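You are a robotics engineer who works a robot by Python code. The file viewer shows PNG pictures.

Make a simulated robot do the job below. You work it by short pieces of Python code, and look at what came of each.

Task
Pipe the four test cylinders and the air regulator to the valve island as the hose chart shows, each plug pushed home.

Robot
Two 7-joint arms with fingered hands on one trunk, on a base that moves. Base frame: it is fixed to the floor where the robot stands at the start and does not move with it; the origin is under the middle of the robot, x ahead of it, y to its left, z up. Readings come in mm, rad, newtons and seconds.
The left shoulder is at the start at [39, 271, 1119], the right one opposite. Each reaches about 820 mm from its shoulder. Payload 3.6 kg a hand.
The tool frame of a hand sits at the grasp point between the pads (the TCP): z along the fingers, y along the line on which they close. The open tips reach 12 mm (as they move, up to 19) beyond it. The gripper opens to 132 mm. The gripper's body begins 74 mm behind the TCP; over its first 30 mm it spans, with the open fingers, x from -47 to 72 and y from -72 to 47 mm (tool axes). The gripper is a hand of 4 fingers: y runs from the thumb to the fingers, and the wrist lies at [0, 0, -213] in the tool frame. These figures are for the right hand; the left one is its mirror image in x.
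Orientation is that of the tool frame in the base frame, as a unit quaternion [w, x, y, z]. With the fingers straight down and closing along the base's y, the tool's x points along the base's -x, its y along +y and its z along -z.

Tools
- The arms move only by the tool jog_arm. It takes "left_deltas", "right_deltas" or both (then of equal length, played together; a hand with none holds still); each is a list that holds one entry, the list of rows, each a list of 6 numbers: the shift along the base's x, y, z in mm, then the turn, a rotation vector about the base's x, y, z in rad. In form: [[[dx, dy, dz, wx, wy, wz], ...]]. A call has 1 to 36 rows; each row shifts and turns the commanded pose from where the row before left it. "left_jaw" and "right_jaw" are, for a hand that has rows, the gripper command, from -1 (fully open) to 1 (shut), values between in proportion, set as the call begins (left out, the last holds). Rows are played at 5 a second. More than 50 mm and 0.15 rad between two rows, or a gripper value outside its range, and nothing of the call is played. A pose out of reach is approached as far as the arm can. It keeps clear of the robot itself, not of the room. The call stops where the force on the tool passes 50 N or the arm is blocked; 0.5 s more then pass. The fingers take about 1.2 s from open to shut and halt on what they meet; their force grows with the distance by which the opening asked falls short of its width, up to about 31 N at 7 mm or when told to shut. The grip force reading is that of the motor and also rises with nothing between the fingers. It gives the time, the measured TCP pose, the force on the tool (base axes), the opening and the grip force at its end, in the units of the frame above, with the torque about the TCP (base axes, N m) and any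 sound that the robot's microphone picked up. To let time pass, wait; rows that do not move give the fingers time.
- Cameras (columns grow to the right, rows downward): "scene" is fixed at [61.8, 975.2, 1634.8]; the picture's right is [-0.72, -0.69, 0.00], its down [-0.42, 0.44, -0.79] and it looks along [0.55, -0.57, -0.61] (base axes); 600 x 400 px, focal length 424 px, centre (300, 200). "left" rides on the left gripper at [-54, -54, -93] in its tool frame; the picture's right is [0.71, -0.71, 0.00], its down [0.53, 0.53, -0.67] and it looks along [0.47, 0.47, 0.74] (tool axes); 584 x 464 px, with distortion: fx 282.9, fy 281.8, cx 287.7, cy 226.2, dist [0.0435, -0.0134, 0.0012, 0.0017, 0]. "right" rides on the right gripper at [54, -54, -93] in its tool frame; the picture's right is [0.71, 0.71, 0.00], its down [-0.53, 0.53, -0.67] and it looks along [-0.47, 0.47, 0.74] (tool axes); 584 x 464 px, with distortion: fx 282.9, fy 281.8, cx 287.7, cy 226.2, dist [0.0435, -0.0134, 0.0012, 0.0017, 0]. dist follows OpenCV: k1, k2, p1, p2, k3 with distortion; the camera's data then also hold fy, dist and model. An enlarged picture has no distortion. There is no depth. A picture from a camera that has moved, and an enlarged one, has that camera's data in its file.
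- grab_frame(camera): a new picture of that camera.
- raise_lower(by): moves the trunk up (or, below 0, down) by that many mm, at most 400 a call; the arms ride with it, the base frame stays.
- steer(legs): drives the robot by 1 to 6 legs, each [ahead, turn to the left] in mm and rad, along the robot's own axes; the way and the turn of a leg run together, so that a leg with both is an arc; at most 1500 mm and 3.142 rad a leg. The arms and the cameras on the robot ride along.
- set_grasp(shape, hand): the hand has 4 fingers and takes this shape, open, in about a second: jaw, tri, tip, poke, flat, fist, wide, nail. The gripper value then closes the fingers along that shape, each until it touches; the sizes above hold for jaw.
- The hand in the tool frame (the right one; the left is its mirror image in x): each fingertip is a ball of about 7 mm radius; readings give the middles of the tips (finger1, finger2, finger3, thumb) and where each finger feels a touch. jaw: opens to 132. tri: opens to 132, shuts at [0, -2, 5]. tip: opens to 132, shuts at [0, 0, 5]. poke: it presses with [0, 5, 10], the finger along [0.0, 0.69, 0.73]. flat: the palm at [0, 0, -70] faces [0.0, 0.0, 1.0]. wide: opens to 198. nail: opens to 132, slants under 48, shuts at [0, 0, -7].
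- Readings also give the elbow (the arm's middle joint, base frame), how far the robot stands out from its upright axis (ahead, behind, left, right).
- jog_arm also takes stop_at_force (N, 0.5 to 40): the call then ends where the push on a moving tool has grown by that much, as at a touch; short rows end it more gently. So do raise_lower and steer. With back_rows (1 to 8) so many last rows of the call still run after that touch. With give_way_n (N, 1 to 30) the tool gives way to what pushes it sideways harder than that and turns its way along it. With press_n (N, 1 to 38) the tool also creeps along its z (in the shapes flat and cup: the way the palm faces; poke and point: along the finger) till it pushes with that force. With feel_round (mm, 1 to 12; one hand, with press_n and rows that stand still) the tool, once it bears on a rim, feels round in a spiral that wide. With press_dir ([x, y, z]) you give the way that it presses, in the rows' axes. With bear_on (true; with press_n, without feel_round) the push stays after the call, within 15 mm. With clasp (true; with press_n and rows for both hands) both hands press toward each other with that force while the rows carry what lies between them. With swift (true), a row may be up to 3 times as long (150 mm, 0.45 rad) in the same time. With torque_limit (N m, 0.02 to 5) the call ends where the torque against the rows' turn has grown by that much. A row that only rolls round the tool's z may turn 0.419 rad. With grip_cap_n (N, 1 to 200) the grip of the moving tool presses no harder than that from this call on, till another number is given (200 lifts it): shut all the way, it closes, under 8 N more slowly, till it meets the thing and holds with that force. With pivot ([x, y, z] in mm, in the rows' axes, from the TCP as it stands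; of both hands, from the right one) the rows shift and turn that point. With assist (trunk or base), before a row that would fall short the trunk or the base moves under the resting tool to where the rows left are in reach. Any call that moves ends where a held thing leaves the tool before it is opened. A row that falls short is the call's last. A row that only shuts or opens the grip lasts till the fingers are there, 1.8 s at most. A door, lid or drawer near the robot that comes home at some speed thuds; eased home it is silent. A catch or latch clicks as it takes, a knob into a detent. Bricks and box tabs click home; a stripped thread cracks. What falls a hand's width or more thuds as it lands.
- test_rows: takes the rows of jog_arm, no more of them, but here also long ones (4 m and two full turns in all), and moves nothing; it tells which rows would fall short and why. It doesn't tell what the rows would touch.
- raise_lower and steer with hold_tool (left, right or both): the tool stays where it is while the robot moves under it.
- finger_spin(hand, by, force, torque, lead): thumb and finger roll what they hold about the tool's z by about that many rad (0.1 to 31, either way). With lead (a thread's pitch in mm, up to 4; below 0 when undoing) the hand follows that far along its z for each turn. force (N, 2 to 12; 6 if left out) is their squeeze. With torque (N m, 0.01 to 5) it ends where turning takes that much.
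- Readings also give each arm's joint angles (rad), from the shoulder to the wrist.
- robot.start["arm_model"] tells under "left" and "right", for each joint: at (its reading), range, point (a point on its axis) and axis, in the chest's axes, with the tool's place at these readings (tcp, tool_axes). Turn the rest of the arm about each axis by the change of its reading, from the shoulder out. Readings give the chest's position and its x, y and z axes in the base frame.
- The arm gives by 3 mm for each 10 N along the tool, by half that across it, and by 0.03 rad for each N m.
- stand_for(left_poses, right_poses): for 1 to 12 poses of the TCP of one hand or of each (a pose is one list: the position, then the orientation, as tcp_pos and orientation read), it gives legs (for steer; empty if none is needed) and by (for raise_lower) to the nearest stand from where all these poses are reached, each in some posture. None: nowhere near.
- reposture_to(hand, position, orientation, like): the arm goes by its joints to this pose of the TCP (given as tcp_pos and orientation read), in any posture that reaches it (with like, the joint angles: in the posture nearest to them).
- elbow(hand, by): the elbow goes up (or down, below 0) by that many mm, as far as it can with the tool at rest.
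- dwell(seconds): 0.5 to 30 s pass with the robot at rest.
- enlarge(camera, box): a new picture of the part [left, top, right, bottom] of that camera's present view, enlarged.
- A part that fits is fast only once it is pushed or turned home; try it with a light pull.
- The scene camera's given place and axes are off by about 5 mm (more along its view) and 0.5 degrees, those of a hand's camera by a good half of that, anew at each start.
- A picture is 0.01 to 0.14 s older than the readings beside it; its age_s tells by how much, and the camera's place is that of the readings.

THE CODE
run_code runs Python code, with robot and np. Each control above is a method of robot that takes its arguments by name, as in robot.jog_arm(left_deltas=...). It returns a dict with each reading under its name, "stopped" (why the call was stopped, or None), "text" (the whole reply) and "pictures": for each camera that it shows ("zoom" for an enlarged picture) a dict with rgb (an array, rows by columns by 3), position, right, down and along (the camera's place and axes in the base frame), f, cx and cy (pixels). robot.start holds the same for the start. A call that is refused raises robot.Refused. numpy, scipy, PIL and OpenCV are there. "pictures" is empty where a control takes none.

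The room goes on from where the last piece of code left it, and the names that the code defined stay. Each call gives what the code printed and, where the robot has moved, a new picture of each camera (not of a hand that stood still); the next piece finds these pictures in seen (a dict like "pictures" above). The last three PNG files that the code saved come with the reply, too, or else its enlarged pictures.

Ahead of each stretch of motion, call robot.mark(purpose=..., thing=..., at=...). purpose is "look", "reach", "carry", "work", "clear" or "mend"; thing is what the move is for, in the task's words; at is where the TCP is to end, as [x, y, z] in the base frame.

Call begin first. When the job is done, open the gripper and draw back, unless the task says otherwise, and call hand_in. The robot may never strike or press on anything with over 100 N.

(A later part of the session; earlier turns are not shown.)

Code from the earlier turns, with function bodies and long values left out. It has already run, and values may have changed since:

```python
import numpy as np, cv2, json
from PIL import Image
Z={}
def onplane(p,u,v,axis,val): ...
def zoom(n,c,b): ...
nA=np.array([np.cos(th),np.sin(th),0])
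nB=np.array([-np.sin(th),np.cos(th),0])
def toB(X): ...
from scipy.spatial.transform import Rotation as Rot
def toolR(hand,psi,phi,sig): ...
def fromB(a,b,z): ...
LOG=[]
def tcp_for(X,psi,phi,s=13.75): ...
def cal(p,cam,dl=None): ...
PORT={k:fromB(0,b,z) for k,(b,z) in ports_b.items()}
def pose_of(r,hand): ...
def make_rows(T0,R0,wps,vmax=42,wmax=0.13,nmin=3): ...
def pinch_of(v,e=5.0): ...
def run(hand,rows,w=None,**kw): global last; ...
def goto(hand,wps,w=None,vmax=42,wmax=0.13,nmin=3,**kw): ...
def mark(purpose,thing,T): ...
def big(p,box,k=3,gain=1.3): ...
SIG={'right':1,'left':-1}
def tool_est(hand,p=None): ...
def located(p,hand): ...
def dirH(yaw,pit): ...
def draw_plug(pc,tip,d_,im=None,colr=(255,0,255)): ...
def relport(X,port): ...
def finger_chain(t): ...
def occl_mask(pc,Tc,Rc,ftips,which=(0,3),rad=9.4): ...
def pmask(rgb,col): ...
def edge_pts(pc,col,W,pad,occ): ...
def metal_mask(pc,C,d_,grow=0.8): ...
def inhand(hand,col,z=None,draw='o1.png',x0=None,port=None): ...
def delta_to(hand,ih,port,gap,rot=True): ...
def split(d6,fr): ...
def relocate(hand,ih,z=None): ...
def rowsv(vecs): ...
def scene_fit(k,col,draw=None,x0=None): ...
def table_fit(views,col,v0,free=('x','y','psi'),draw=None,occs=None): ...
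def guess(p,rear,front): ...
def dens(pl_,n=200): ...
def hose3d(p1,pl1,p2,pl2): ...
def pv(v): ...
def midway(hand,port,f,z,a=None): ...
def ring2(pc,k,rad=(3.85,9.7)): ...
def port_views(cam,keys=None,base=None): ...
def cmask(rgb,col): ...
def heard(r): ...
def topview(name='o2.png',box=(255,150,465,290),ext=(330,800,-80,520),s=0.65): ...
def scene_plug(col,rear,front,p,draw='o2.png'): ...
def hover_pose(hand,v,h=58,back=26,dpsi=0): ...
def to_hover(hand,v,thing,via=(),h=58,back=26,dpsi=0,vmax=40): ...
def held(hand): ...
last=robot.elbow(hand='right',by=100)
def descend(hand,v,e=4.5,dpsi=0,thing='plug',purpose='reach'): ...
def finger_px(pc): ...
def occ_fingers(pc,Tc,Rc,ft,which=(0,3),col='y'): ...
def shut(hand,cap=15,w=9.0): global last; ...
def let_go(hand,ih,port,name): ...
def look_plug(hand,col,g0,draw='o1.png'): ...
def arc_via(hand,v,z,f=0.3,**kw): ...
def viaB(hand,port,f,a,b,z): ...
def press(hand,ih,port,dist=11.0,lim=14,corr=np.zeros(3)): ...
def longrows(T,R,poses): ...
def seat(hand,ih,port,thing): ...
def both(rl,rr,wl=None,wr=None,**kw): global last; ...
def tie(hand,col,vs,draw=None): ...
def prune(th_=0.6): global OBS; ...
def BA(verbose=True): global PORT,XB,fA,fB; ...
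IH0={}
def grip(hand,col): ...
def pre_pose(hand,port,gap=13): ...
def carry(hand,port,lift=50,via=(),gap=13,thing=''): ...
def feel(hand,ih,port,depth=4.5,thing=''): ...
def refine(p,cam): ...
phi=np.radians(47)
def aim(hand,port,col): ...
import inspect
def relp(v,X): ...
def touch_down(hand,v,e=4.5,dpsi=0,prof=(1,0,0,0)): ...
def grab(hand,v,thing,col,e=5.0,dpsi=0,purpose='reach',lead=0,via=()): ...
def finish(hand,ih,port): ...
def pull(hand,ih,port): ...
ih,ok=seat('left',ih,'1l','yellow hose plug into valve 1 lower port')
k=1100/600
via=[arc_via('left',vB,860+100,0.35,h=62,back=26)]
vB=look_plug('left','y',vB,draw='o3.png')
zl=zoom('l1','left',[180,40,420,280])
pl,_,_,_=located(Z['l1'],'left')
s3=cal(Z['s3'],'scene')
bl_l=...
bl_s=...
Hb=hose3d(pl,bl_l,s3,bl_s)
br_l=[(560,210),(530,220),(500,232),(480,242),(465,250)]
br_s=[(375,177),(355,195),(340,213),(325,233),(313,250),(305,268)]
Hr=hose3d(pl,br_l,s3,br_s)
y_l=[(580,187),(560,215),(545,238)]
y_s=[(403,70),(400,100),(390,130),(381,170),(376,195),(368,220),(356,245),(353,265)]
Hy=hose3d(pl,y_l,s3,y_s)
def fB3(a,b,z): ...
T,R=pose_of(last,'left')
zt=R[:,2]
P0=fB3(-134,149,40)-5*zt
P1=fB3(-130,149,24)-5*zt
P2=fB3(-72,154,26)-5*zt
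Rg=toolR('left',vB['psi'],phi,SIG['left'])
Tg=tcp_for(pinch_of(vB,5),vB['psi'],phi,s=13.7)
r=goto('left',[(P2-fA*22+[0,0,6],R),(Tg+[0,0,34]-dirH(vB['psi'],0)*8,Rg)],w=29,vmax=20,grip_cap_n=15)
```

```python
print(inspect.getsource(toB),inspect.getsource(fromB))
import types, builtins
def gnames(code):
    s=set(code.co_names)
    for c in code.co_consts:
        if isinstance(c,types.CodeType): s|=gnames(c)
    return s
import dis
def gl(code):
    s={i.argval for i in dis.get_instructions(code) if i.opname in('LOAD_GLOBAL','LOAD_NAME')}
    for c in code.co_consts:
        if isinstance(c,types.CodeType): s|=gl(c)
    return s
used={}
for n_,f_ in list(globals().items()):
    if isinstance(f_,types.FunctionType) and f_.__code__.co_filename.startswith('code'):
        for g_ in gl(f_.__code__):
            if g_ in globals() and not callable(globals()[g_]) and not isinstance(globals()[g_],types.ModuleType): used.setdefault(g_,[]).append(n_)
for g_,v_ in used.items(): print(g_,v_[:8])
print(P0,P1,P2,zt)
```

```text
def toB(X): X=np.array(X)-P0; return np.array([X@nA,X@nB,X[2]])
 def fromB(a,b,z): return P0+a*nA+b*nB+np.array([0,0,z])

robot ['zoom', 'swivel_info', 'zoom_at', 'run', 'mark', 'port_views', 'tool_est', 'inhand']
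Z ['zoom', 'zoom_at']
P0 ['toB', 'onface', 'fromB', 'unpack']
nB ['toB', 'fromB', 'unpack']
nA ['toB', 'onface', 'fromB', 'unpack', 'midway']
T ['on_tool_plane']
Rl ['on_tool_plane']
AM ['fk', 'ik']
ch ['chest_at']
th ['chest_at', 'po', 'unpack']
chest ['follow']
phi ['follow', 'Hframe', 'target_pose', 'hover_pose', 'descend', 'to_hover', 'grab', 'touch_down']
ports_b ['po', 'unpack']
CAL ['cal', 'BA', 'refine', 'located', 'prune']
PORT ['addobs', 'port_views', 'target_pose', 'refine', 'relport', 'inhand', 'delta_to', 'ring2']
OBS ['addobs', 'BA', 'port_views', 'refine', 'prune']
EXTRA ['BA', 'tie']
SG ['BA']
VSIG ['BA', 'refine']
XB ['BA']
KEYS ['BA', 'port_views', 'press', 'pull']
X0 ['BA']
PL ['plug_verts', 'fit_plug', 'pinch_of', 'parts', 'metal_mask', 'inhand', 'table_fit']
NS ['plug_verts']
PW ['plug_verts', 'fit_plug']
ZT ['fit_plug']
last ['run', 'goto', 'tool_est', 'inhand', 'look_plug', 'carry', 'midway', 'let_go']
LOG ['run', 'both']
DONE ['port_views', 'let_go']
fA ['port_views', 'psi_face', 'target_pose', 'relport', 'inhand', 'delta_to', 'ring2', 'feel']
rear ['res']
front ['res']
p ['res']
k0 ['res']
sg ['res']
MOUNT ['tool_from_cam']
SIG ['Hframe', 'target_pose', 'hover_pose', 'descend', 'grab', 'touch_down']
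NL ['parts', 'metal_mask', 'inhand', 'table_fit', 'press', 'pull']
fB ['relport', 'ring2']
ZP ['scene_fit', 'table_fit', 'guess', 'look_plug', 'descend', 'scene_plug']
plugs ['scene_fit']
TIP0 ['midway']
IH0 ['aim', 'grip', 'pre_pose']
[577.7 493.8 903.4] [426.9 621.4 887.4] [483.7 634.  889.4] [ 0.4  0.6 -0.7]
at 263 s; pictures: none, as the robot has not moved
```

```python
Pbad=P0.copy(); P0=Pbad+5*zt-(-134*nA+149*nB); P0[2]=860.0
print(P0,{k_:np.round(toB(PORT[k_]),1).tolist() for k_ in ['AIR','Al','P','2l','Dl']}, toB([vB['x'],vB['y'],vB['z']]))
print([ (L_['time_s'],np.round(toB(L_['left_tcp_pos'])).tolist(),L_['left_wrist_force']) for L_ in LOG[-4:]])
PROT=['P0','nA','nB','phi','CAL','PORT','OBS','PL','NS','PW','ZT','fA','fB','NL','ZP','TIP0','SIG','MOUNT','KEYS']
SAFE={k_:(globals()[k_].copy() if hasattr(globals()[k_],'copy') else globals()[k_]) for k_ in PROT if k_ not in('OBS',)}
def fB3(a,b,z): return SAFE['P0']+a*SAFE['nA']+b*SAFE['nB']+np.array([0,0,z])
```

```text
[732.5 366.8 860. ] {'AIR': [-2.3, 369.2, 50.1], 'Al': [-1.4, 276.1, 50.1], 'P': [0.6, 89.2, 50.1], '2l': [1.5, 1.2, 50.1], 'Dl': [4.4, -273.7, 50.1]} [-111.5  177.     7.6]
[(254.5, [-133.0, 158.0, 83.0], [-0.3, 0.1, 0.1]), (259.1, [-266.0, 293.0, 27.0], [-0.7, 0.4, 0.2]), (260.6, [-212.0, 297.0, 30.0], [-1.1, -0.1, -0.2]), (263.2, [-119.0, 169.0, 54.0], [-0.2, -0.7, 0.8])]
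at 263 s; pictures: none, as the robot has not moved
```

```python
T_,R_=pose_of(last,'left'); zt=R_[:,2]
W0=fB3(-133,150,38)-5*zt; W1=fB3(-130,149,24)-5*zt; W2=fB3(-72,154,26)-5*zt
print([np.round(toB(w_)) for w_ in (T_,W0,W1,W2)])
assert max(np.linalg.norm(w_-T_) for w_ in (W0,W1,W2))<70
Rg=toolR('left',vB['psi'],phi,SIG['left']); Tg=tcp_for(pinch_of(vB,5),vB['psi'],phi,s=13.7)
mark('mend','blue strand off the yellow plug',W2)
r=goto('left',[(W0,R_),(W1,R_)],w=5,vmax=9,grip_cap_n=3); print(r['stopped'],r['left_wrist_force'],r['left_grip_width'],toB(r['left_tcp_pos']))
r=goto('left',[(W2,R_)],vmax=16); print(r['stopped'],r['left_wrist_force'],r['left_grip_width'],toB(r['left_tcp_pos']))
zoom('s4','scene',[225,235,325,315]); Image.fromarray(big(Z['s4'],[0,0,600,400],2,1.1)).save('o1.png')
```

```text
[array([-119.,  169.,   54.]), array([-136.,  147.,   41.]), array([-133.,  146.,   27.]), array([-75., 151.,  29.])]
None [-0.6, -0.7, 0.2] 4.5 [-130.7  146.6   27.2]
None [0.0, -0.6, 0.4] 4.5 [-76.6 150.2  30.5]
at 266 s; pictures: scene, left, o1.png
```

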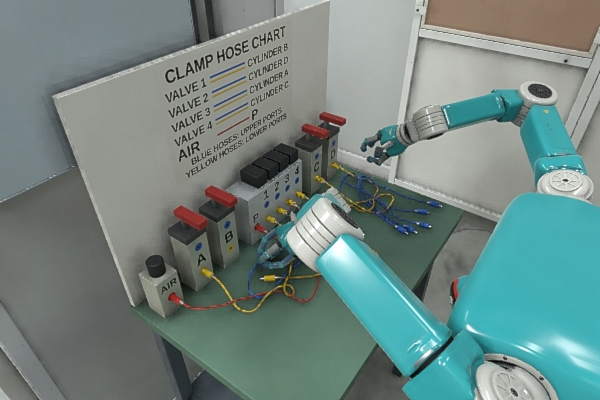

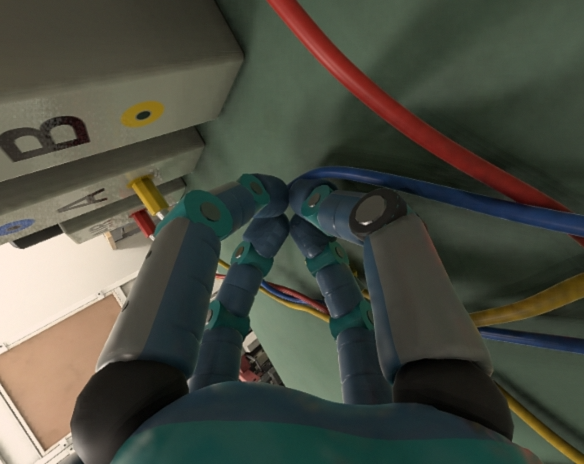

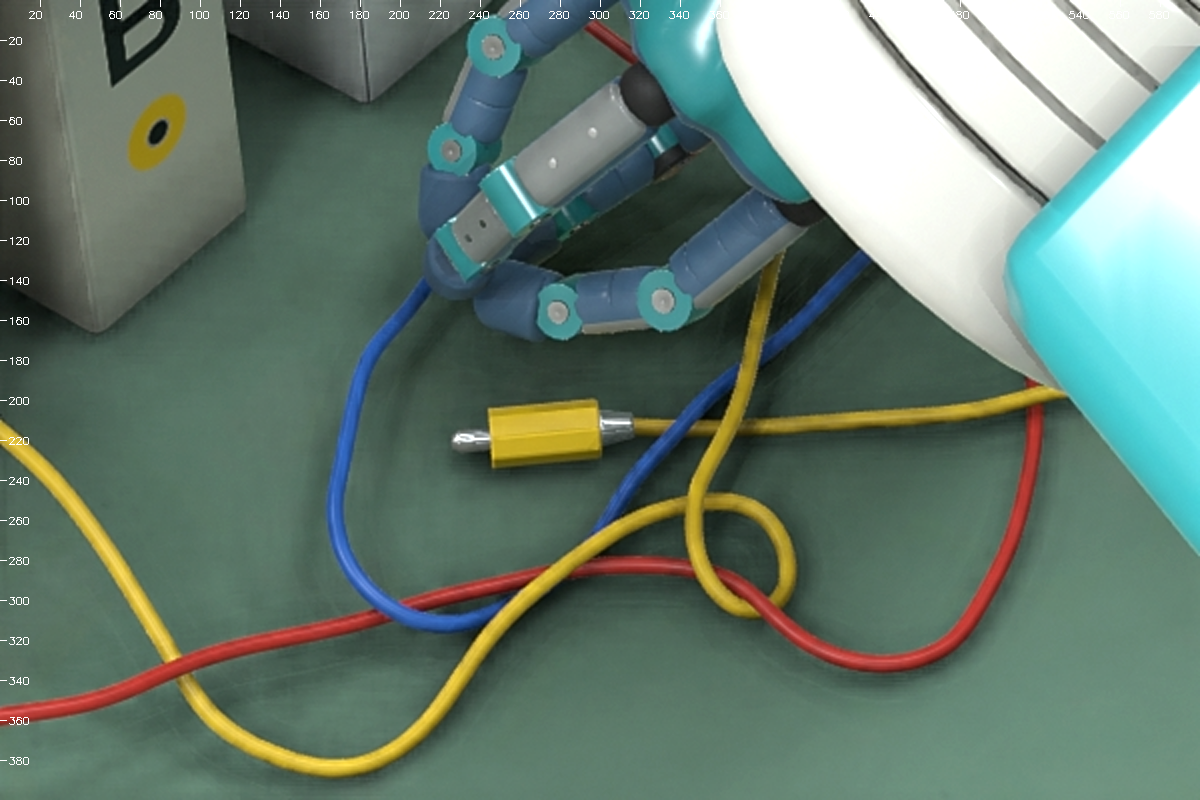

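```python
mark('reach','yellow hose plug for cylinder B lower',Tg)
r=goto('left',[(W2-fA*20+[0,0,8],R_),(Tg+[0,0,19],Rg)],w=29,vmax=14,grip_cap_n=15); print(r['stopped'],r['left_wrist_force'],r['left_grip_width'])
zoom('s3','scene',[225,235,325,315]); Image.fromarray(big(Z['s3'],[0,0,600,400],2,1.1)).save('o2.png')
```

```text
None [-0.5, 1.1, -0.7] 27.8
at 268 s; pictures: scene, left, o2.png
```

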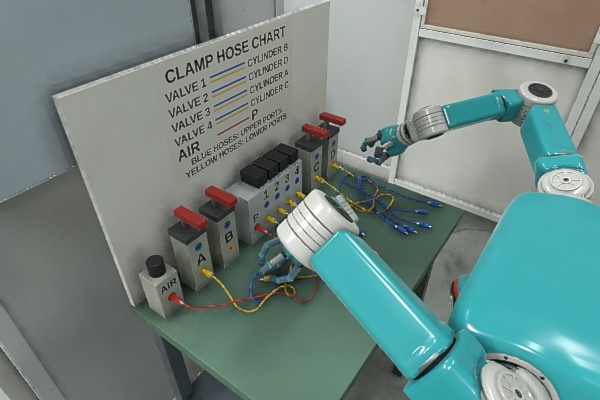

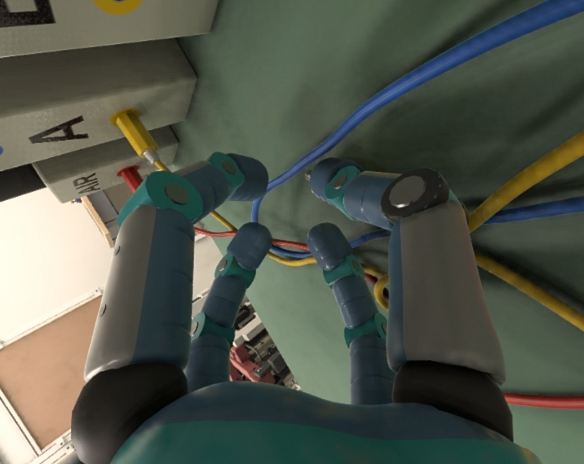

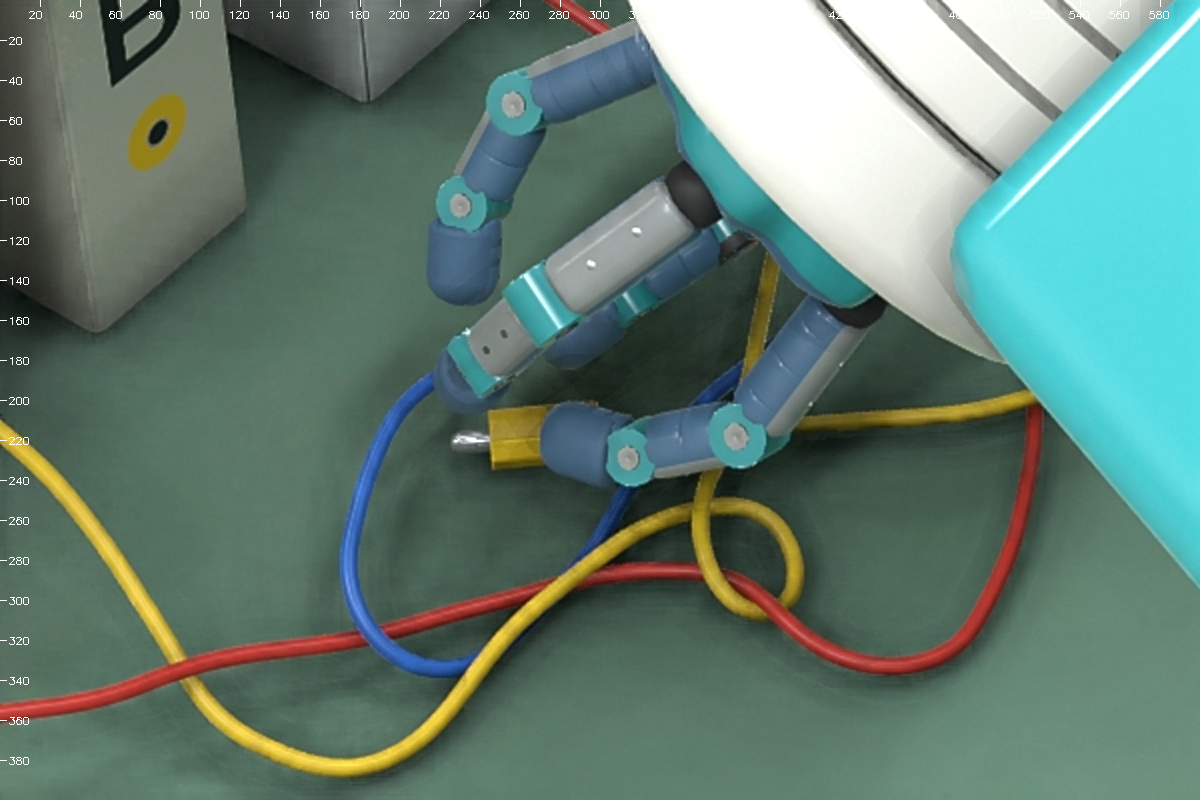

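```python
zl=zoom('l1','left',[200,60,420,280]); Image.fromarray(big(zl,[0,0,zl['rgb'].shape[1],zl['rgb'].shape[0]],2,1.1)).save('o1.png')
pl,_,_,_=located(Z['l1'],'left'); s3=cal(Z['s3'],'scene')
def trace(p,col,pts):
    return pts
base=cal(robot.grab_frame(camera='left')['pictures']['left'],'left')
bl_b=[(420,76),(390,94),(365,111),(345,129),(325,146),(305,162),(285,177),(270,187),(258,200),(256,215)]
bl_s=[(300,120),(270,150),(240,175),(216,190),(200,203),(188,222),(179,248),(175,275),(178,300),(190,320),(210,333)]
Hb=hose3d(base,bl_b,s3,bl_s); print(relp(vB,Hb))
for zz in (18,22,26):
    print(zz,np.round(relp(vB,np.array([onplane(base,u_,v_,2,860+zz) for u_,v_ in bl_b[:7]]))).tolist())
```

```text
[-92.2 121.8  12.2] 6.6
[-92.1 127.5  19.1] 2.3
[-92.1 134.5  22.8] 0.0
[-92.7 144.2  22.9] 0.0
[-93.1 156.1  22.8] 0.0
[-93.4 169.1  23.9] 0.0
[-93.8 182.5  26.8] 0.0
[-93.6 193.4  29.6] 0.0
[-94.6 216.4  26.4] 0.0
[-101.9  197.6   41.2] 0.0
[[-16.4 -53.3   4.6]
 [-12.3 -49.1  11.5]
 [ -7.6 -44.1  15.2]
 [ -1.3 -36.7  15.3]
 [  6.6 -27.8  15.2]
 [ 15.4 -18.2  16.3]
 [ 24.4  -8.2  19.2]
 [ 32.   -0.5  22. ]
 [ 47.1  16.9  18.8]
 [ 28.9   8.4  33.6]]
18 [[-19.0, -55.0, 10.0], [-12.0, -49.0, 10.0], [-5.0, -42.0, 10.0], [2.0, -34.0, 10.0], [11.0, -25.0, 10.0], [21.0, -14.0, 10.0], [34.0, -0.0, 10.0]]
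22 [[-21.0, -56.0, 14.0], [-14.0, -50.0, 14.0], [-7.0, -44.0, 14.0], [-1.0, -36.0, 14.0], [7.0, -27.0, 14.0], [17.0, -17.0, 14.0], [30.0, -4.0, 14.0]]
26 [[-23.0, -57.0, 18.0], [-16.0, -51.0, 18.0], [-10.0, -45.0, 18.0], [-3.0, -38.0, 18.0], [4.0, -30.0, 18.0], [13.0, -20.0, 18.0], [25.0, -7.0, 18.0]]
at 268 s; pictures: o1.png
```

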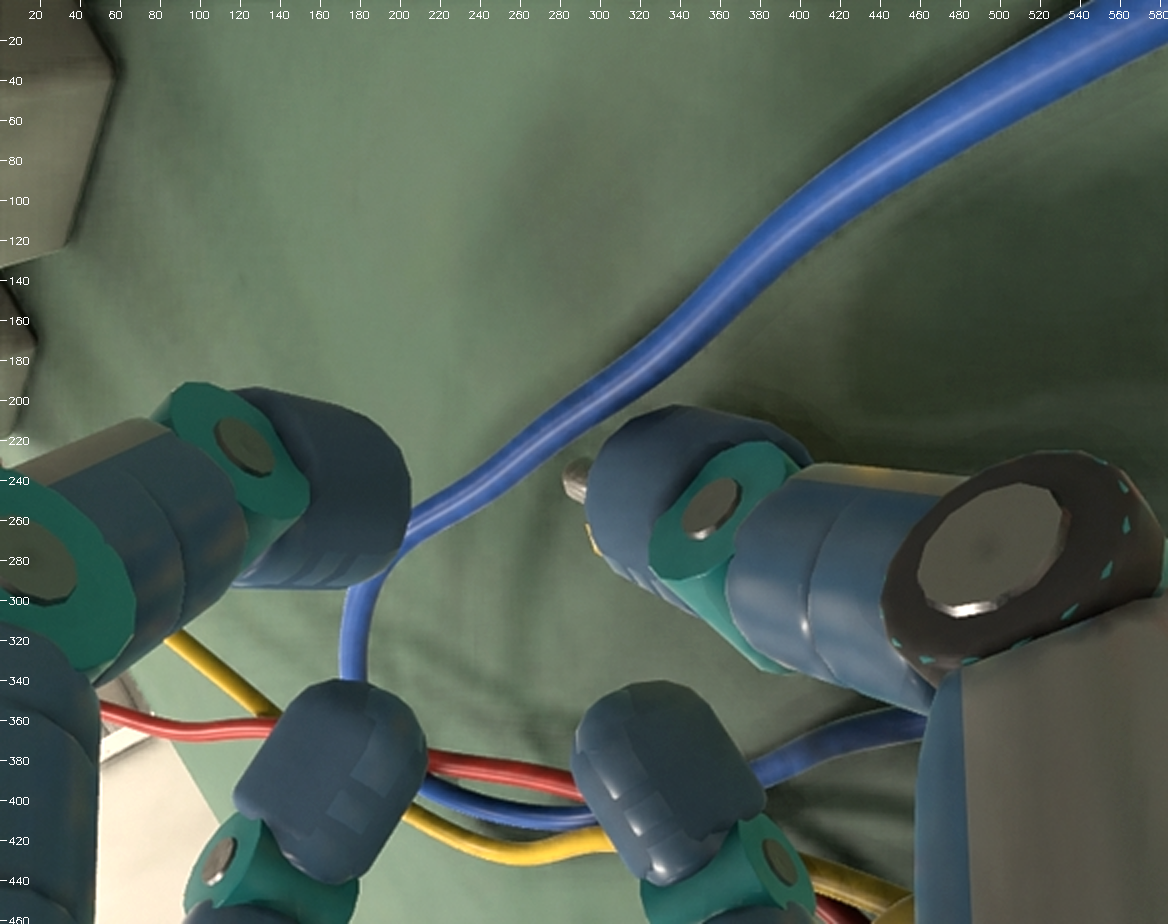

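```python
def touch_down(hand,v,e=4.5,dpsi=0,prof=(1,0,0,0),off=(0,0,0,0)):
    psi=v['psi']+dpsi; Rg=toolR(hand,psi,phi,SIG[hand]); Tg=tcp_for(pinch_of(v,e),psi,phi,s=13.7)
    Te,Re=tool_est(hand); d=Tg-Te; rv=Rot.from_matrix(Rg@Re.T).as_rotvec(); h=max(-d[2]-2.0,3)
    if np.linalg.norm(rv)<0.012: rv*=0
    d_=dirH(psi,0); ax=(d@d_)*d_; lat=d-ax; lat[2]=0
    rows=[]
    for i,f in enumerate((.2,.3,.3,.2)):
        s=ax*prof[i]+d_*off[i]+(lat if i==0 else 0)+np.array([0,0,-h*f]); rows.append([float(x) for x in [*s,*(rv if i==0 else rv*0)]])
    rows+=rowsv([[0,0,-1.0]]*8)
    r=run(hand,rows,stop_at_force=2.5); print(r['stopped'],[l for l in r['text'].split('\n') if 'reach' in l]); Te,Re=tool_est(hand)
    tz=(Te+np.array(r[hand+'_fingertips'])@Re.T)[2:,2]; dd=Te-Tg
    print('down: axial %.1f lateral %.1f up %.1f'%(dd@d_,dd[1]*d_[0]-dd[0]*d_[1],dd[2]),'F',r[hand+'_wrist_force'],'touch',r.get(hand+'_touch'),'rear tips z',tz); return tz.mean()
tz=touch_down('left',vB,5.0,off=(-6,-1,1.5,5.5))
zoom('s3','scene',[245,255,305,295]); Image.fromarray(big(Z['s3'],[0,0,600,400],2,1.1)).save('o2.png')
```

```text
stopped in row 7 (left hand): the force on the tool changed by as much as was asked; the commanded pose now lies on the row's line, as far along as the tool got []
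down: axial -2.1 lateral -0.4 up 3.2 F [-0.8, 0.2, 2.1] touch None rear tips z [870.3 868.9]
at 270 s; pictures: scene, left, o2.png
```

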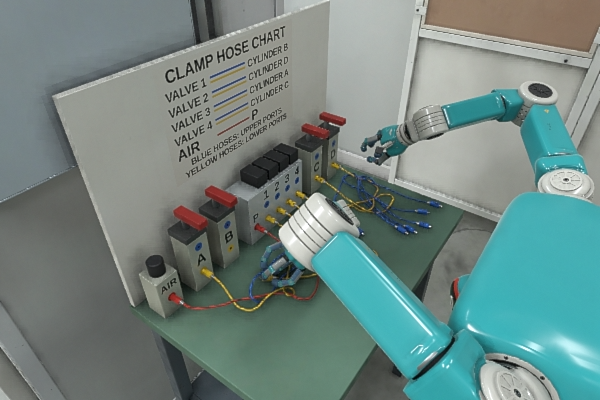

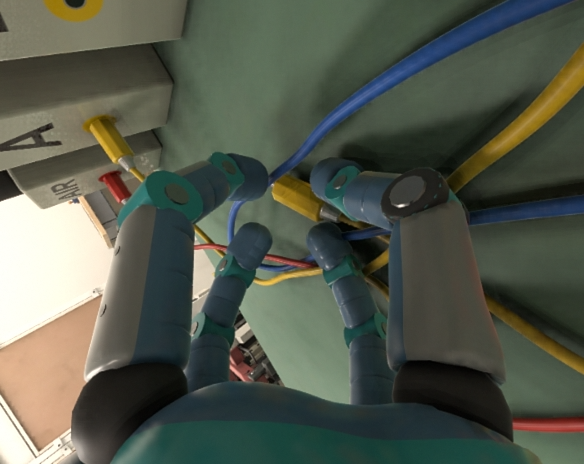

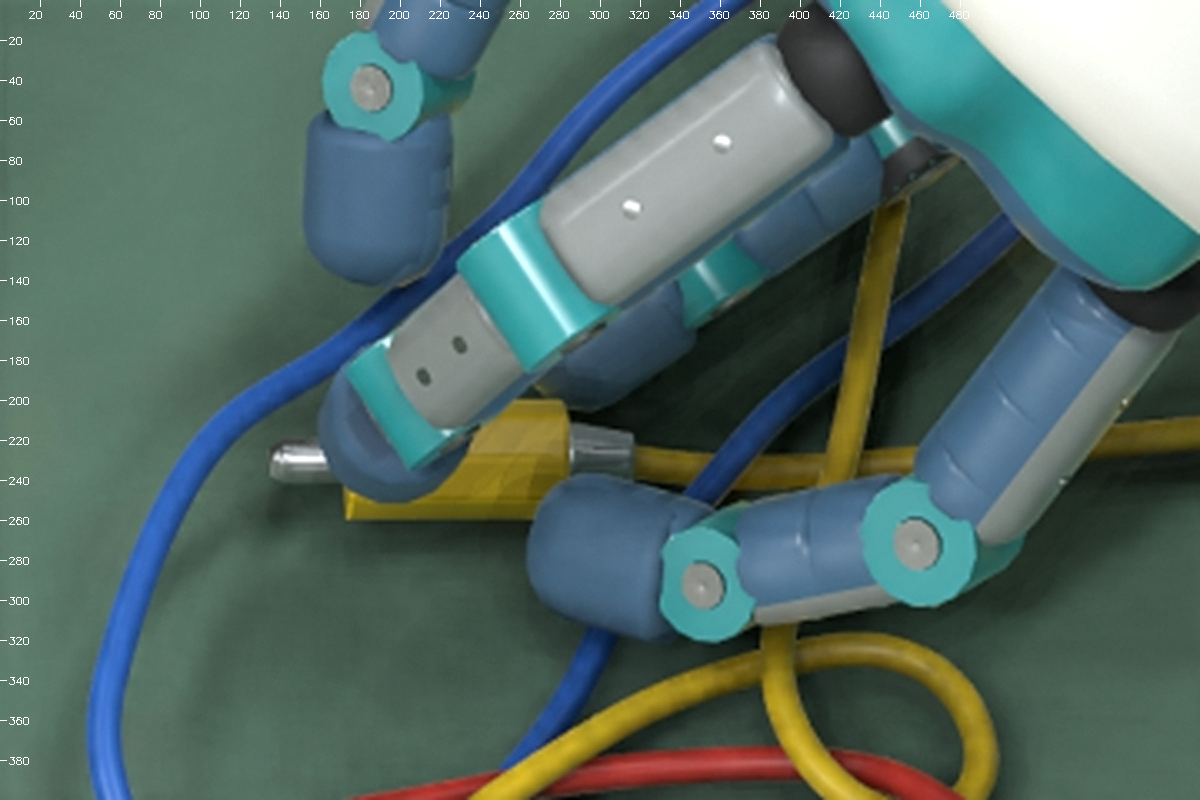

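```python
def shut(hand,cap=15,w=9.0,extra=np.zeros(3)):
    global last
    r=run(hand,rowsv([np.array([0,0,-1.0])+extra*0.6,np.array([0,0,-0.8])+extra*0.4,[0,0,-0.7],[0,0,-0.5]]+[[0,0,0]]*2),w=w,grip_cap_n=cap)
    for i in range(2):
        if r[hand+'_finger_force']>=6: break
        print('wait, gf',r[hand+'_finger_force']); r=last=robot.dwell(seconds=0.5)
    print('shut: w',r[hand+'_grip_width'],'gf',r[hand+'_finger_force'],'tips',r[hand+'_fingertips'],'F',r[hand+'_wrist_force'],r.get(hand+'_touch')); return r
def grip(hand,col,extra=np.zeros(3)):
    r=shut(hand,extra=extra); ft=np.array(r[hand+'_fingertips']); rr=np.hypot(ft[2:,0],ft[2:,1])
    if rr.min()<12.5 or r[hand+'_finger_force']<5: return False
    ih=inhand(hand,col,draw='o3.png'); IH0[hand]=ih
    return bool(ih['x'][2]>-2.8 and 2.3<ih['x'][0]<8.5)
ok=grip('left','y',extra=dirH(vB['psi'],0)*3.0+np.array([0,0,-1.5])); print(ok)
zoom('s3','scene',[245,255,305,295]); Image.fromarray(big(Z['s3'],[0,0,600,400],2,1.1)).save('o2.png')
```

```text
wait, gf 4.8
wait, gf 5.3
shut: w 11.2 gf 5.2 tips [[-8.3, 0.0, 3.2], [-0.3, 6.9, 1.1], [11.2, 0.2, 3.8], [-0.2, -11.0, 4.0]] F [-1.3, 0.2, 2.5] [None, None, [9.5, -3.2, 11.4], [3.7, -9.4, 7.5]]
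False
at 273 s; pictures: scene, left, o2.png
```

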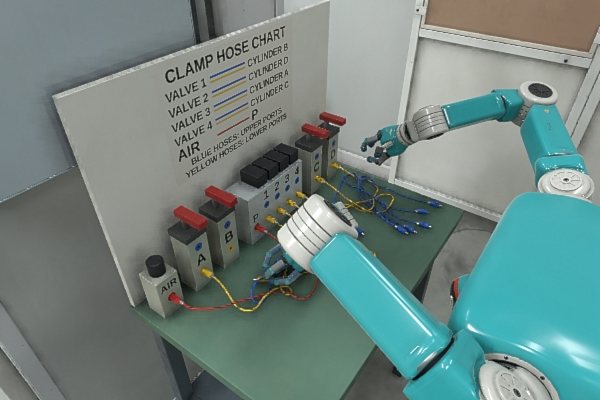

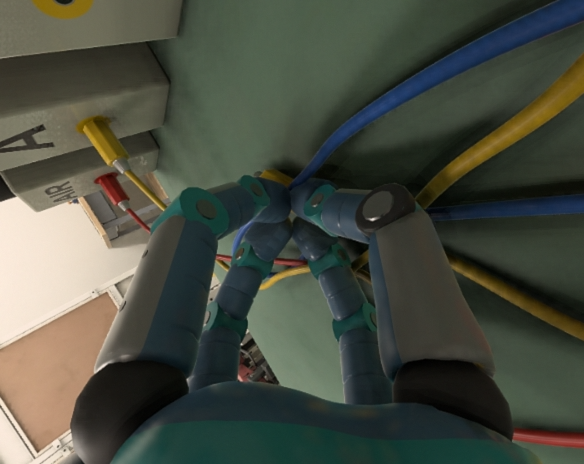

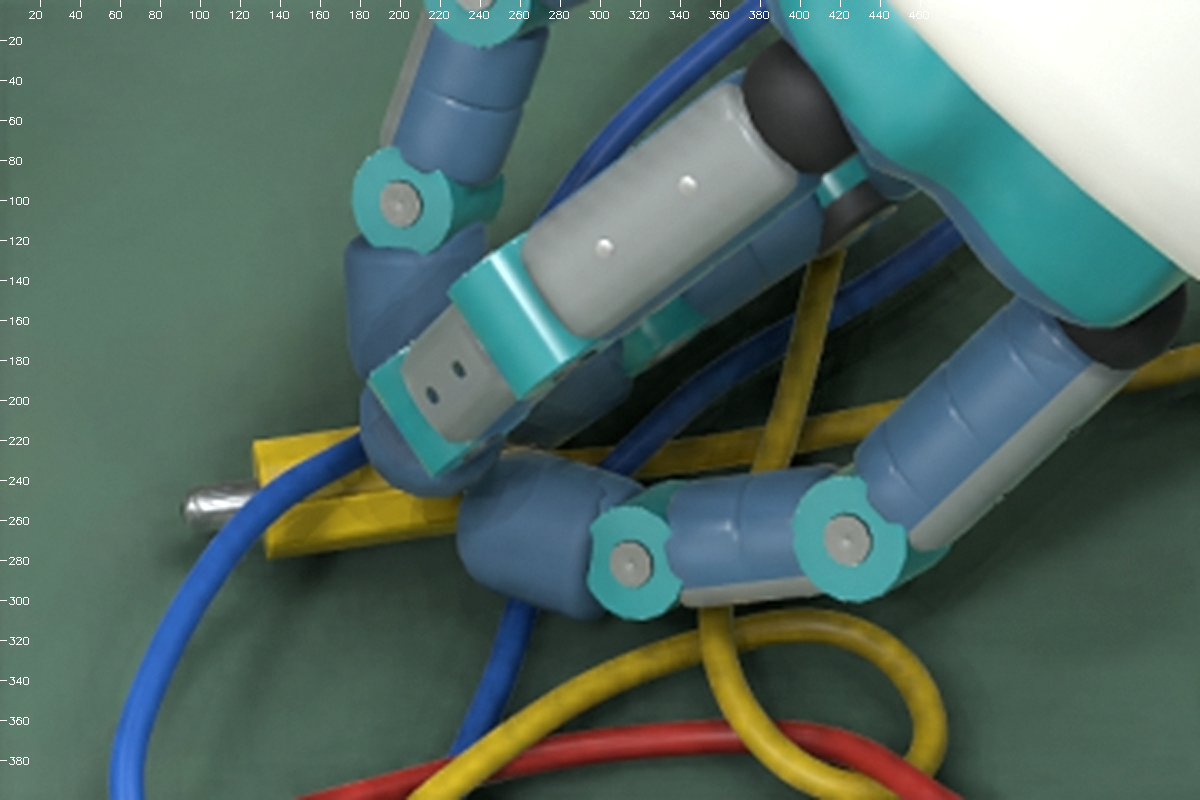

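```python
T_,R_=pose_of(last,'left'); pin=T_+R_@np.array([5.5,-5.5,6.0])
dps=np.radians(-27); Rz=Rot.from_rotvec([0,0,dps]).as_matrix(); R2_=Rz@R_
pin2=pin+36*nA+9*nB+np.array([0,0,2.5]); T2_=pin2-R2_@np.array([5.5,-5.5,6.0]); print(toB(pin),toB(pin2))
mark('mend','yellow hose plug for cylinder B lower',T2_)
r=goto('left',[(T2_,R2_)],vmax=10,wmax=0.1); print(r['stopped'],r['left_wrist_force'],r['left_finger_force'],r['left_fingertips'])
zoom('s4','scene',[235,245,295,285]); Image.fromarray(big(Z['s4'],[0,0,600,400],2,1.1)).save('o1.png')
r=run('left',rowsv([[0,0,3],[0,0,3],[0,0,1],[0,0,0]]),w=29); print(r['stopped'],r['left_wrist_force'],r['left_grip_width'])
zoom('s3','scene',[235,245,295,285]); Image.fromarray(big(Z['s3'],[0,0,600,400],2,1.1)).save('o2.png')
```

```text
[-112.2  176.8   10.3] [-76.2 185.8  12.8]
None [0.2, 0.9, 0.0] 0.5 [[-9.5, -0.2, 5.3], [0.4, 8.7, 4.3], [10.7, 0.0, 5.3], [0.3, -8.9, 4.4]]
None [-0.1, -0.6, -0.1] 29.4
at 276 s; pictures: scene, left, o1.png, o2.png
```

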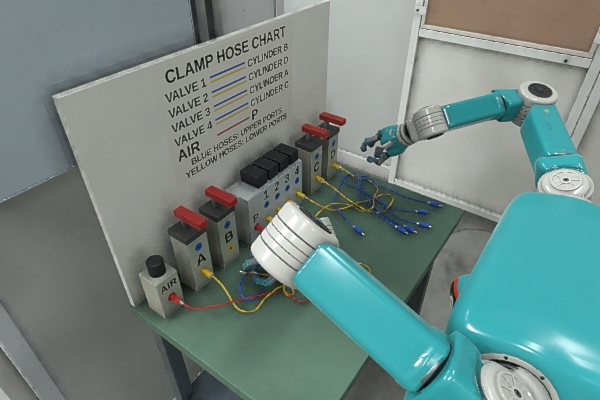

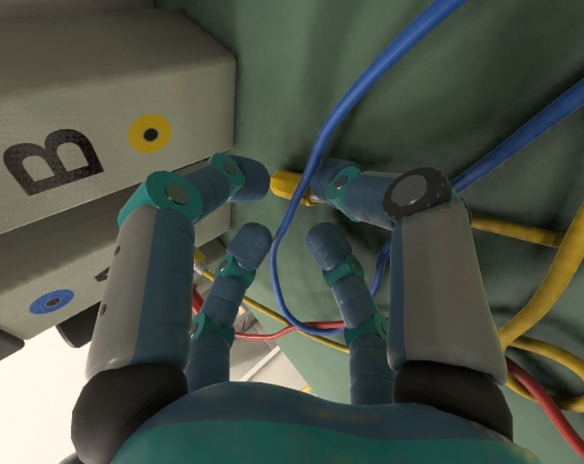

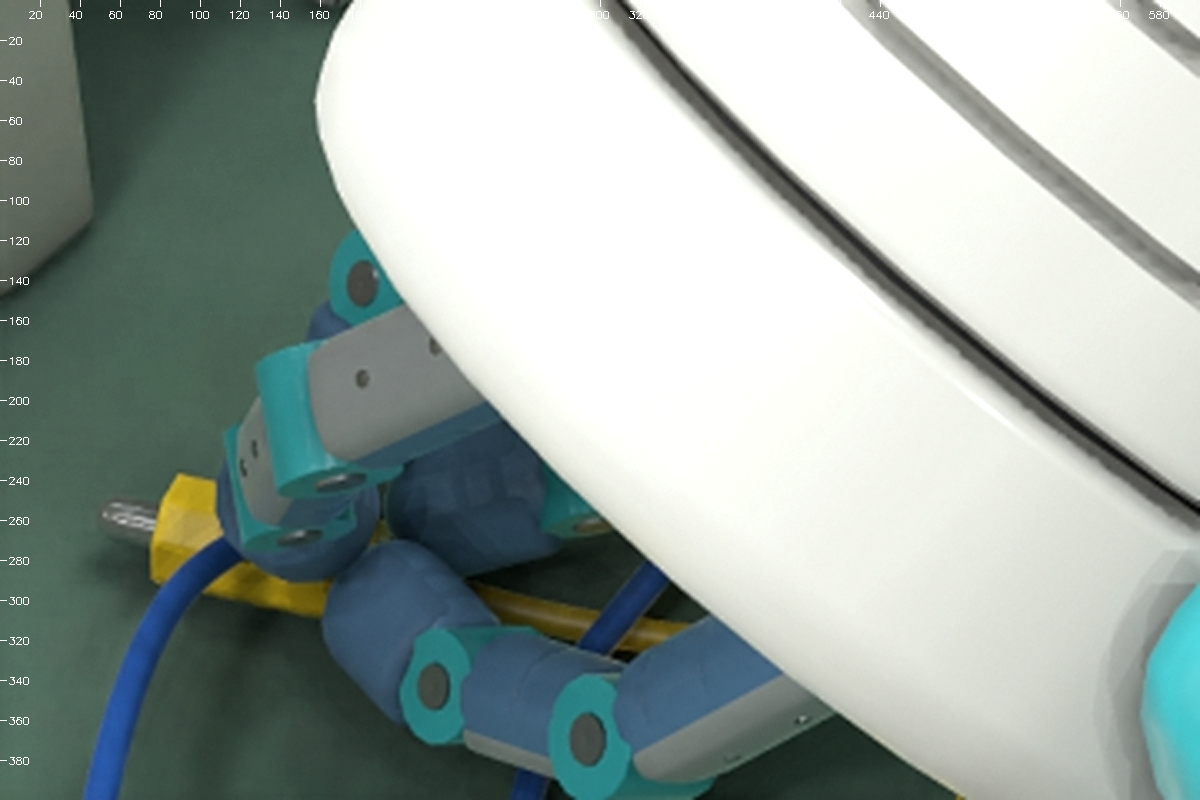

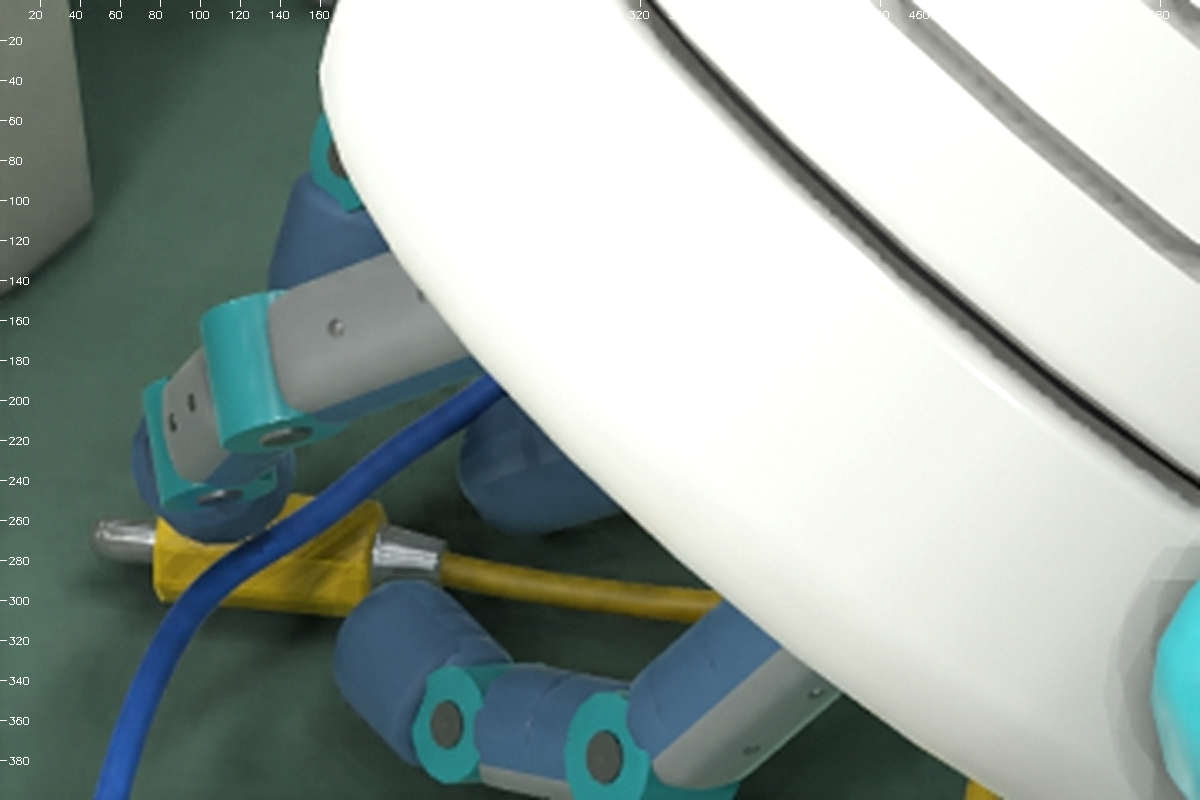

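```python
s3=cal(Z['s3'],'scene')
g0=guess(s3,(190,279),(79,271)); vB=look_plug('left','y',g0,draw='o3.png')
base=cal(robot.grab_frame(camera='left')['pictures']['left'],'left')
bl_b=[(345,107),(325,138),(312,163),(301,188),(290,212),(279,235),(274,258),(277,285),(287,310)]
bl_s=[(250,188),(225,208),(200,226),(175,245),(150,262),(125,276),(105,293),(88,316),(72,350),(58,390)]
Hb=hose3d(base,bl_b,s3,bl_s); print(relp(vB,Hb))
tips=vB['Tc']+np.array(last['left_fingertips'])@vB['Rc'].T; print('tips',relp(vB,tips))
zl=zoom('l1','left',[220,120,380,260]); Image.fromarray(big(zl,[0,0,zl['rgb'].shape[1],zl['rgb'].shape[0]],2,1.2)).save('o1.png')
```

```text
{'z': 867.6, 'pit': 0.0, 'roll': 19.23, 'x': 649.02, 'y': 548.11, 'psi': 37.67, 'med': 0.07, 'n': 278.0} B [-58.7 190.8   7.6]
[-65.9 155.8   9.6] 1.6
[-67.9 164.2  15.6] 0.0
[-68.3 176.8  18. ] 0.0
[-59.3 210.4   7.1] 0.0
[-67.2 211.   21.9] 0.0
[-77.6 206.2  35.2] 0.0
[-81.  238.4  29.3] 0.1
[-102.3  187.9   53.7] 7.0
[[-16.  -26.6   2. ]
 [-13.5 -18.4   8. ]
 [ -7.5  -7.3  10.4]
 [ 17.1  17.3  -0.5]
 [ 10.5  21.8  14.3]
 [ -0.9  22.8  27.6]
 [ 12.3  52.4  21.7]
 [-31.5  19.3  46.1]]
tips [[  0.5 -15.   28.1]
 [  7.   14.4  27.4]
 [-12.3  18.9   6. ]
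 [-19.9  -9.1   5.7]]
at 276 s; pictures: o3.png, o1.png
```

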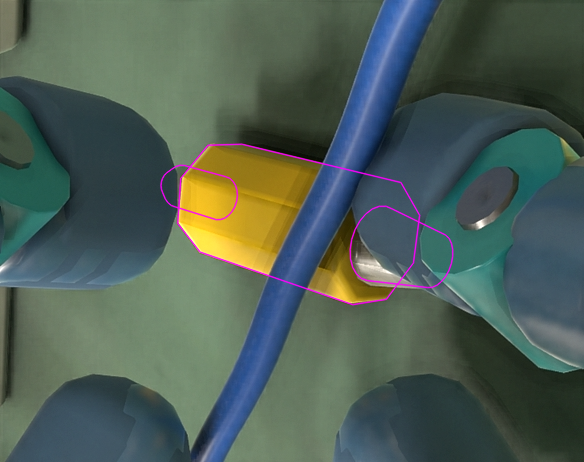

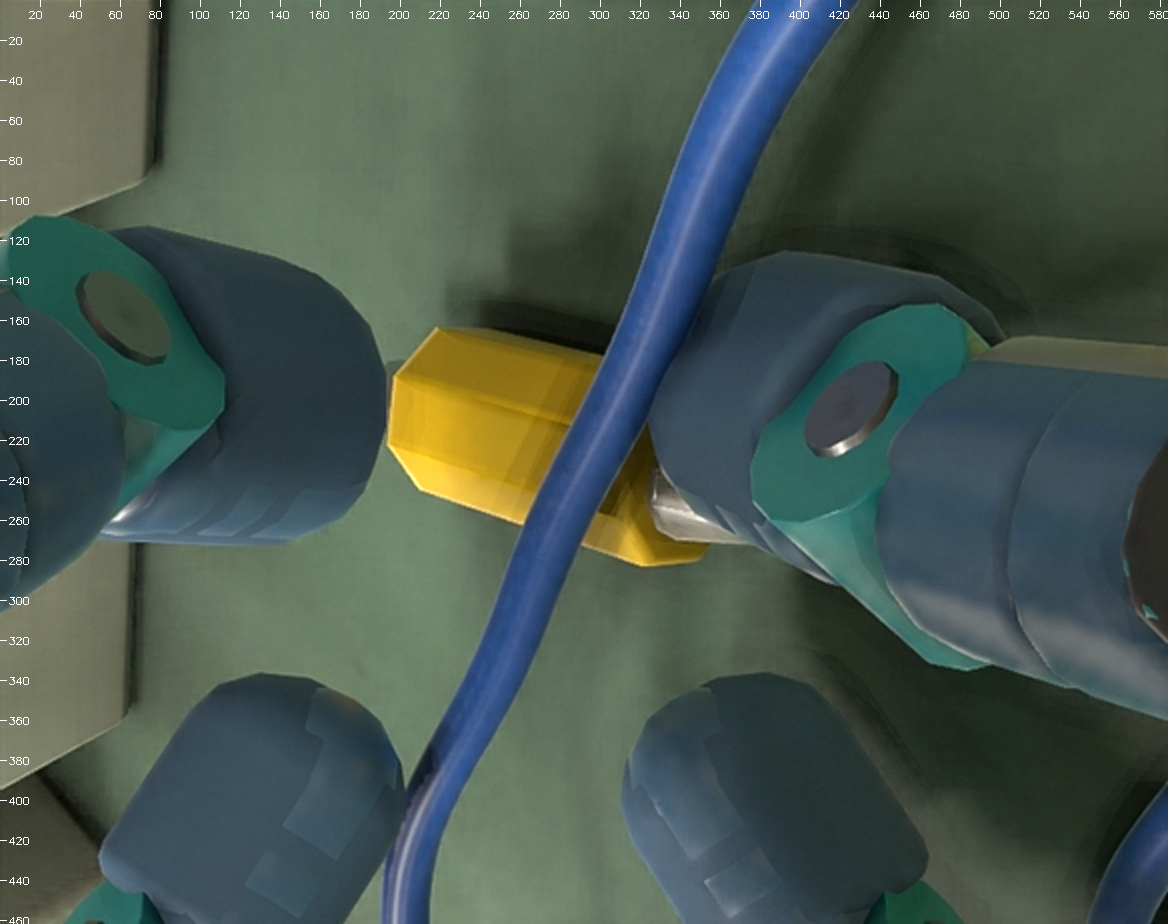

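```python
psi=vB['psi']-np.radians(3); Rg=toolR('left',psi,phi,SIG['left']); Tg=tcp_for(pinch_of(vB,5.8),psi,phi,s=13.7); d_=dirH(vB['psi'],0)
mark('mend','yellow hose plug for cylinder B lower',Tg)
Tc,Rc=vB['Tc'],vB['Rc']; dd=Tg-Tc; print(dd,dd@d_)
Wa=Tg-d_*((dd@d_)-1.5)+np.array([0,0,3.5]); Wb=Tg+np.array([0,0,3.2])
rows=make_rows(Tc,Rc,[(Wa,Rg)],vmax=6,wmax=0.12)+rowsv([(Wb-Wa)*f for f in (.25,.3,.3,.15)]); print(len(rows))
r=run('left',rows,w=33,stop_at_force=4); print(r['stopped'],r['left_wrist_force'])
v2=look_plug('left','y',vB,draw='o3.png'); tips=v2['Tc']+np.array(last['left_fingertips'])@v2['Rc'].T; print('tips',relp(v2,tips))
zoom('s3','scene',[235,245,295,285]); Image.fromarray(big(Z['s3'],[0,0,600,400],2,1.1)).save('o2.png')
```

```text
[15.   7.  -7.1] 16.144017088644535
7
None [-0.3, -0.9, 0.1]
{'z': 867.6, 'pit': 0.0, 'roll': 13.13, 'x': 649.45, 'y': 549.86, 'psi': 26.01, 'med': 0.2, 'n': 243.0} B [-58.  192.5   7.6]
tips [[ 23.3 -16.1  24.7]
 [ 19.8  16.2  25. ]
 [ -2.4  12.3   0.6]
 [  2.3 -18.6   1.3]]
at 278 s; pictures: scene, left, o3.png, o2.png
```

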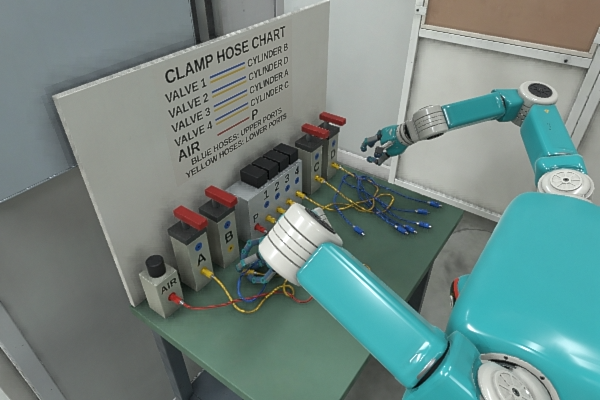

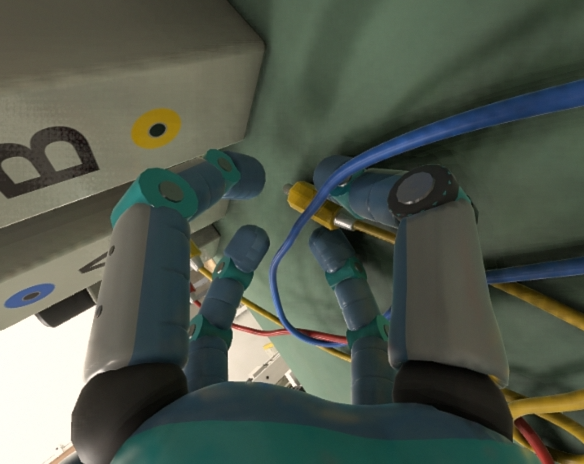

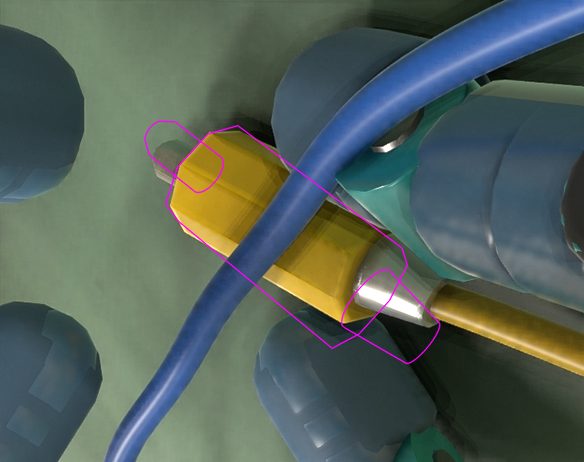

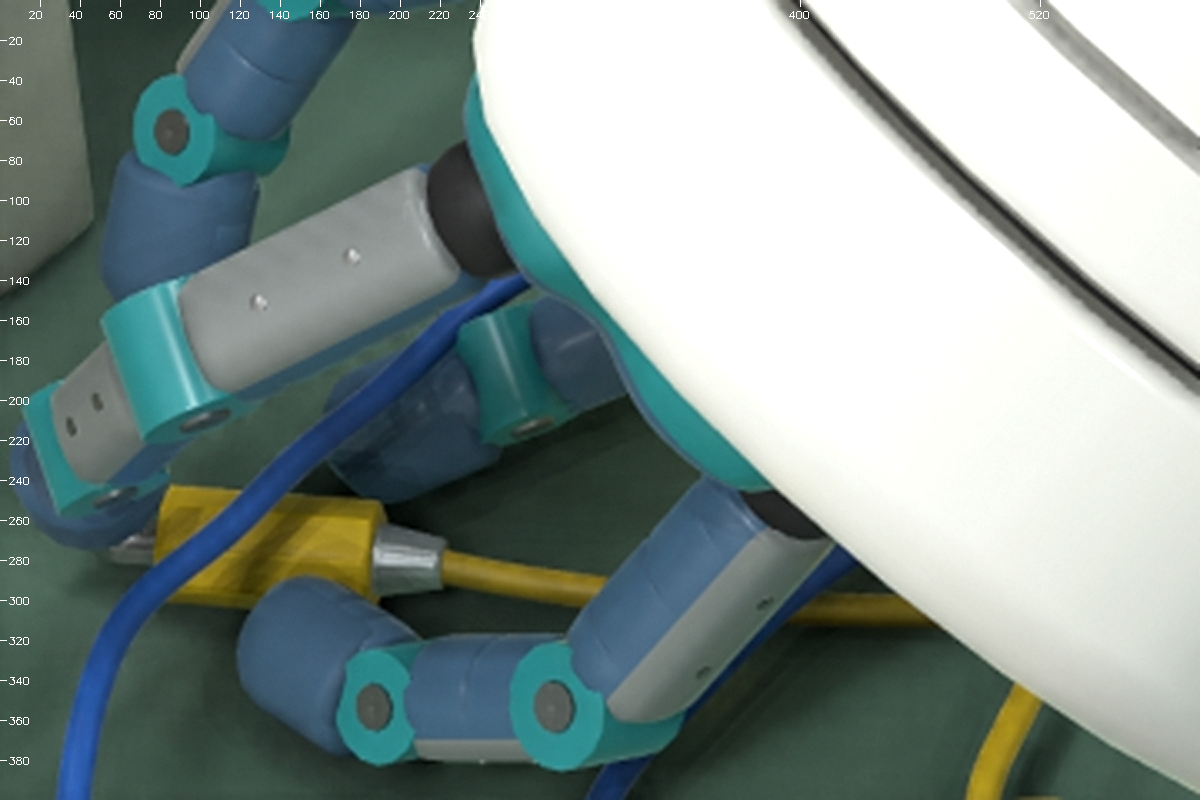

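```python
s3=cal(Z['s3'],'scene')
base=cal(robot.grab_frame(camera='left')['pictures']['left'],'left')
zl=zoom('l1','left',[220,120,400,300]); Image.fromarray(big(zl,[0,0,zl['rgb'].shape[1],zl['rgb'].shape[0]],2,1.2)).save('o1.png')
bl_s=[(262,140),(235,155),(215,172),(190,195),(165,215),(140,238),(115,262),(95,278),(75,294),(58,316),(47,345),(40,380)]
bl_b=[(450,126),(400,143),(370,158),(345,172),(328,187),(312,208),(296,231),(283,250),(275,268),(274,290),(280,315),(292,333)]
Hb=hose3d(s3,bl_s,base,bl_b); print(relp(vB,Hb))
tips=v2['Tc']+np.array(last['left_fingertips'])@v2['Rc'].T; print('tips',relp(vB,tips))
```

```text
[-88.8 175.4  57.7] 0.1
[-85.3 181.2  55.5] 0.0
[-60.3 163.2  19.5] 0.0
[-59.7 171.7  18.3] 0.0
[-60.7 181.7  20.5] 0.0
[-61.  191.   20.7] 0.0
[-74.  212.   38.8] 0.0
[-62.  207.8  22. ] 0.0
[-63.9 216.4  25.3] 0.0
[-62.2 221.   20.7] 0.0
[-57.7 221.5   8.1] 0.0
[-78.8 243.7  30.4] 0.0
[[-26.    1.7  50.1]
 [-20.1   5.   47.9]
 [ -7.5 -23.1  11.9]
 [ -2.7 -16.   10.7]
 [  1.5  -6.8  12.9]
 [  5.8   1.4  13.1]
 [  5.2  26.   31.2]
 [ 13.4  16.4  14.4]
 [ 16.1  24.8  17.7]
 [ 19.8  27.9  13.1]
 [ 24.   26.1   0.5]
 [ 16.8  55.8  22.8]]
tips [[ 21.2 -17.8  24.7]
 [ 24.3  14.5  25. ]
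 [  1.7  15.2   0.6]
 [  0.  -16.    1.3]]
at 278 s; pictures: o1.png
```

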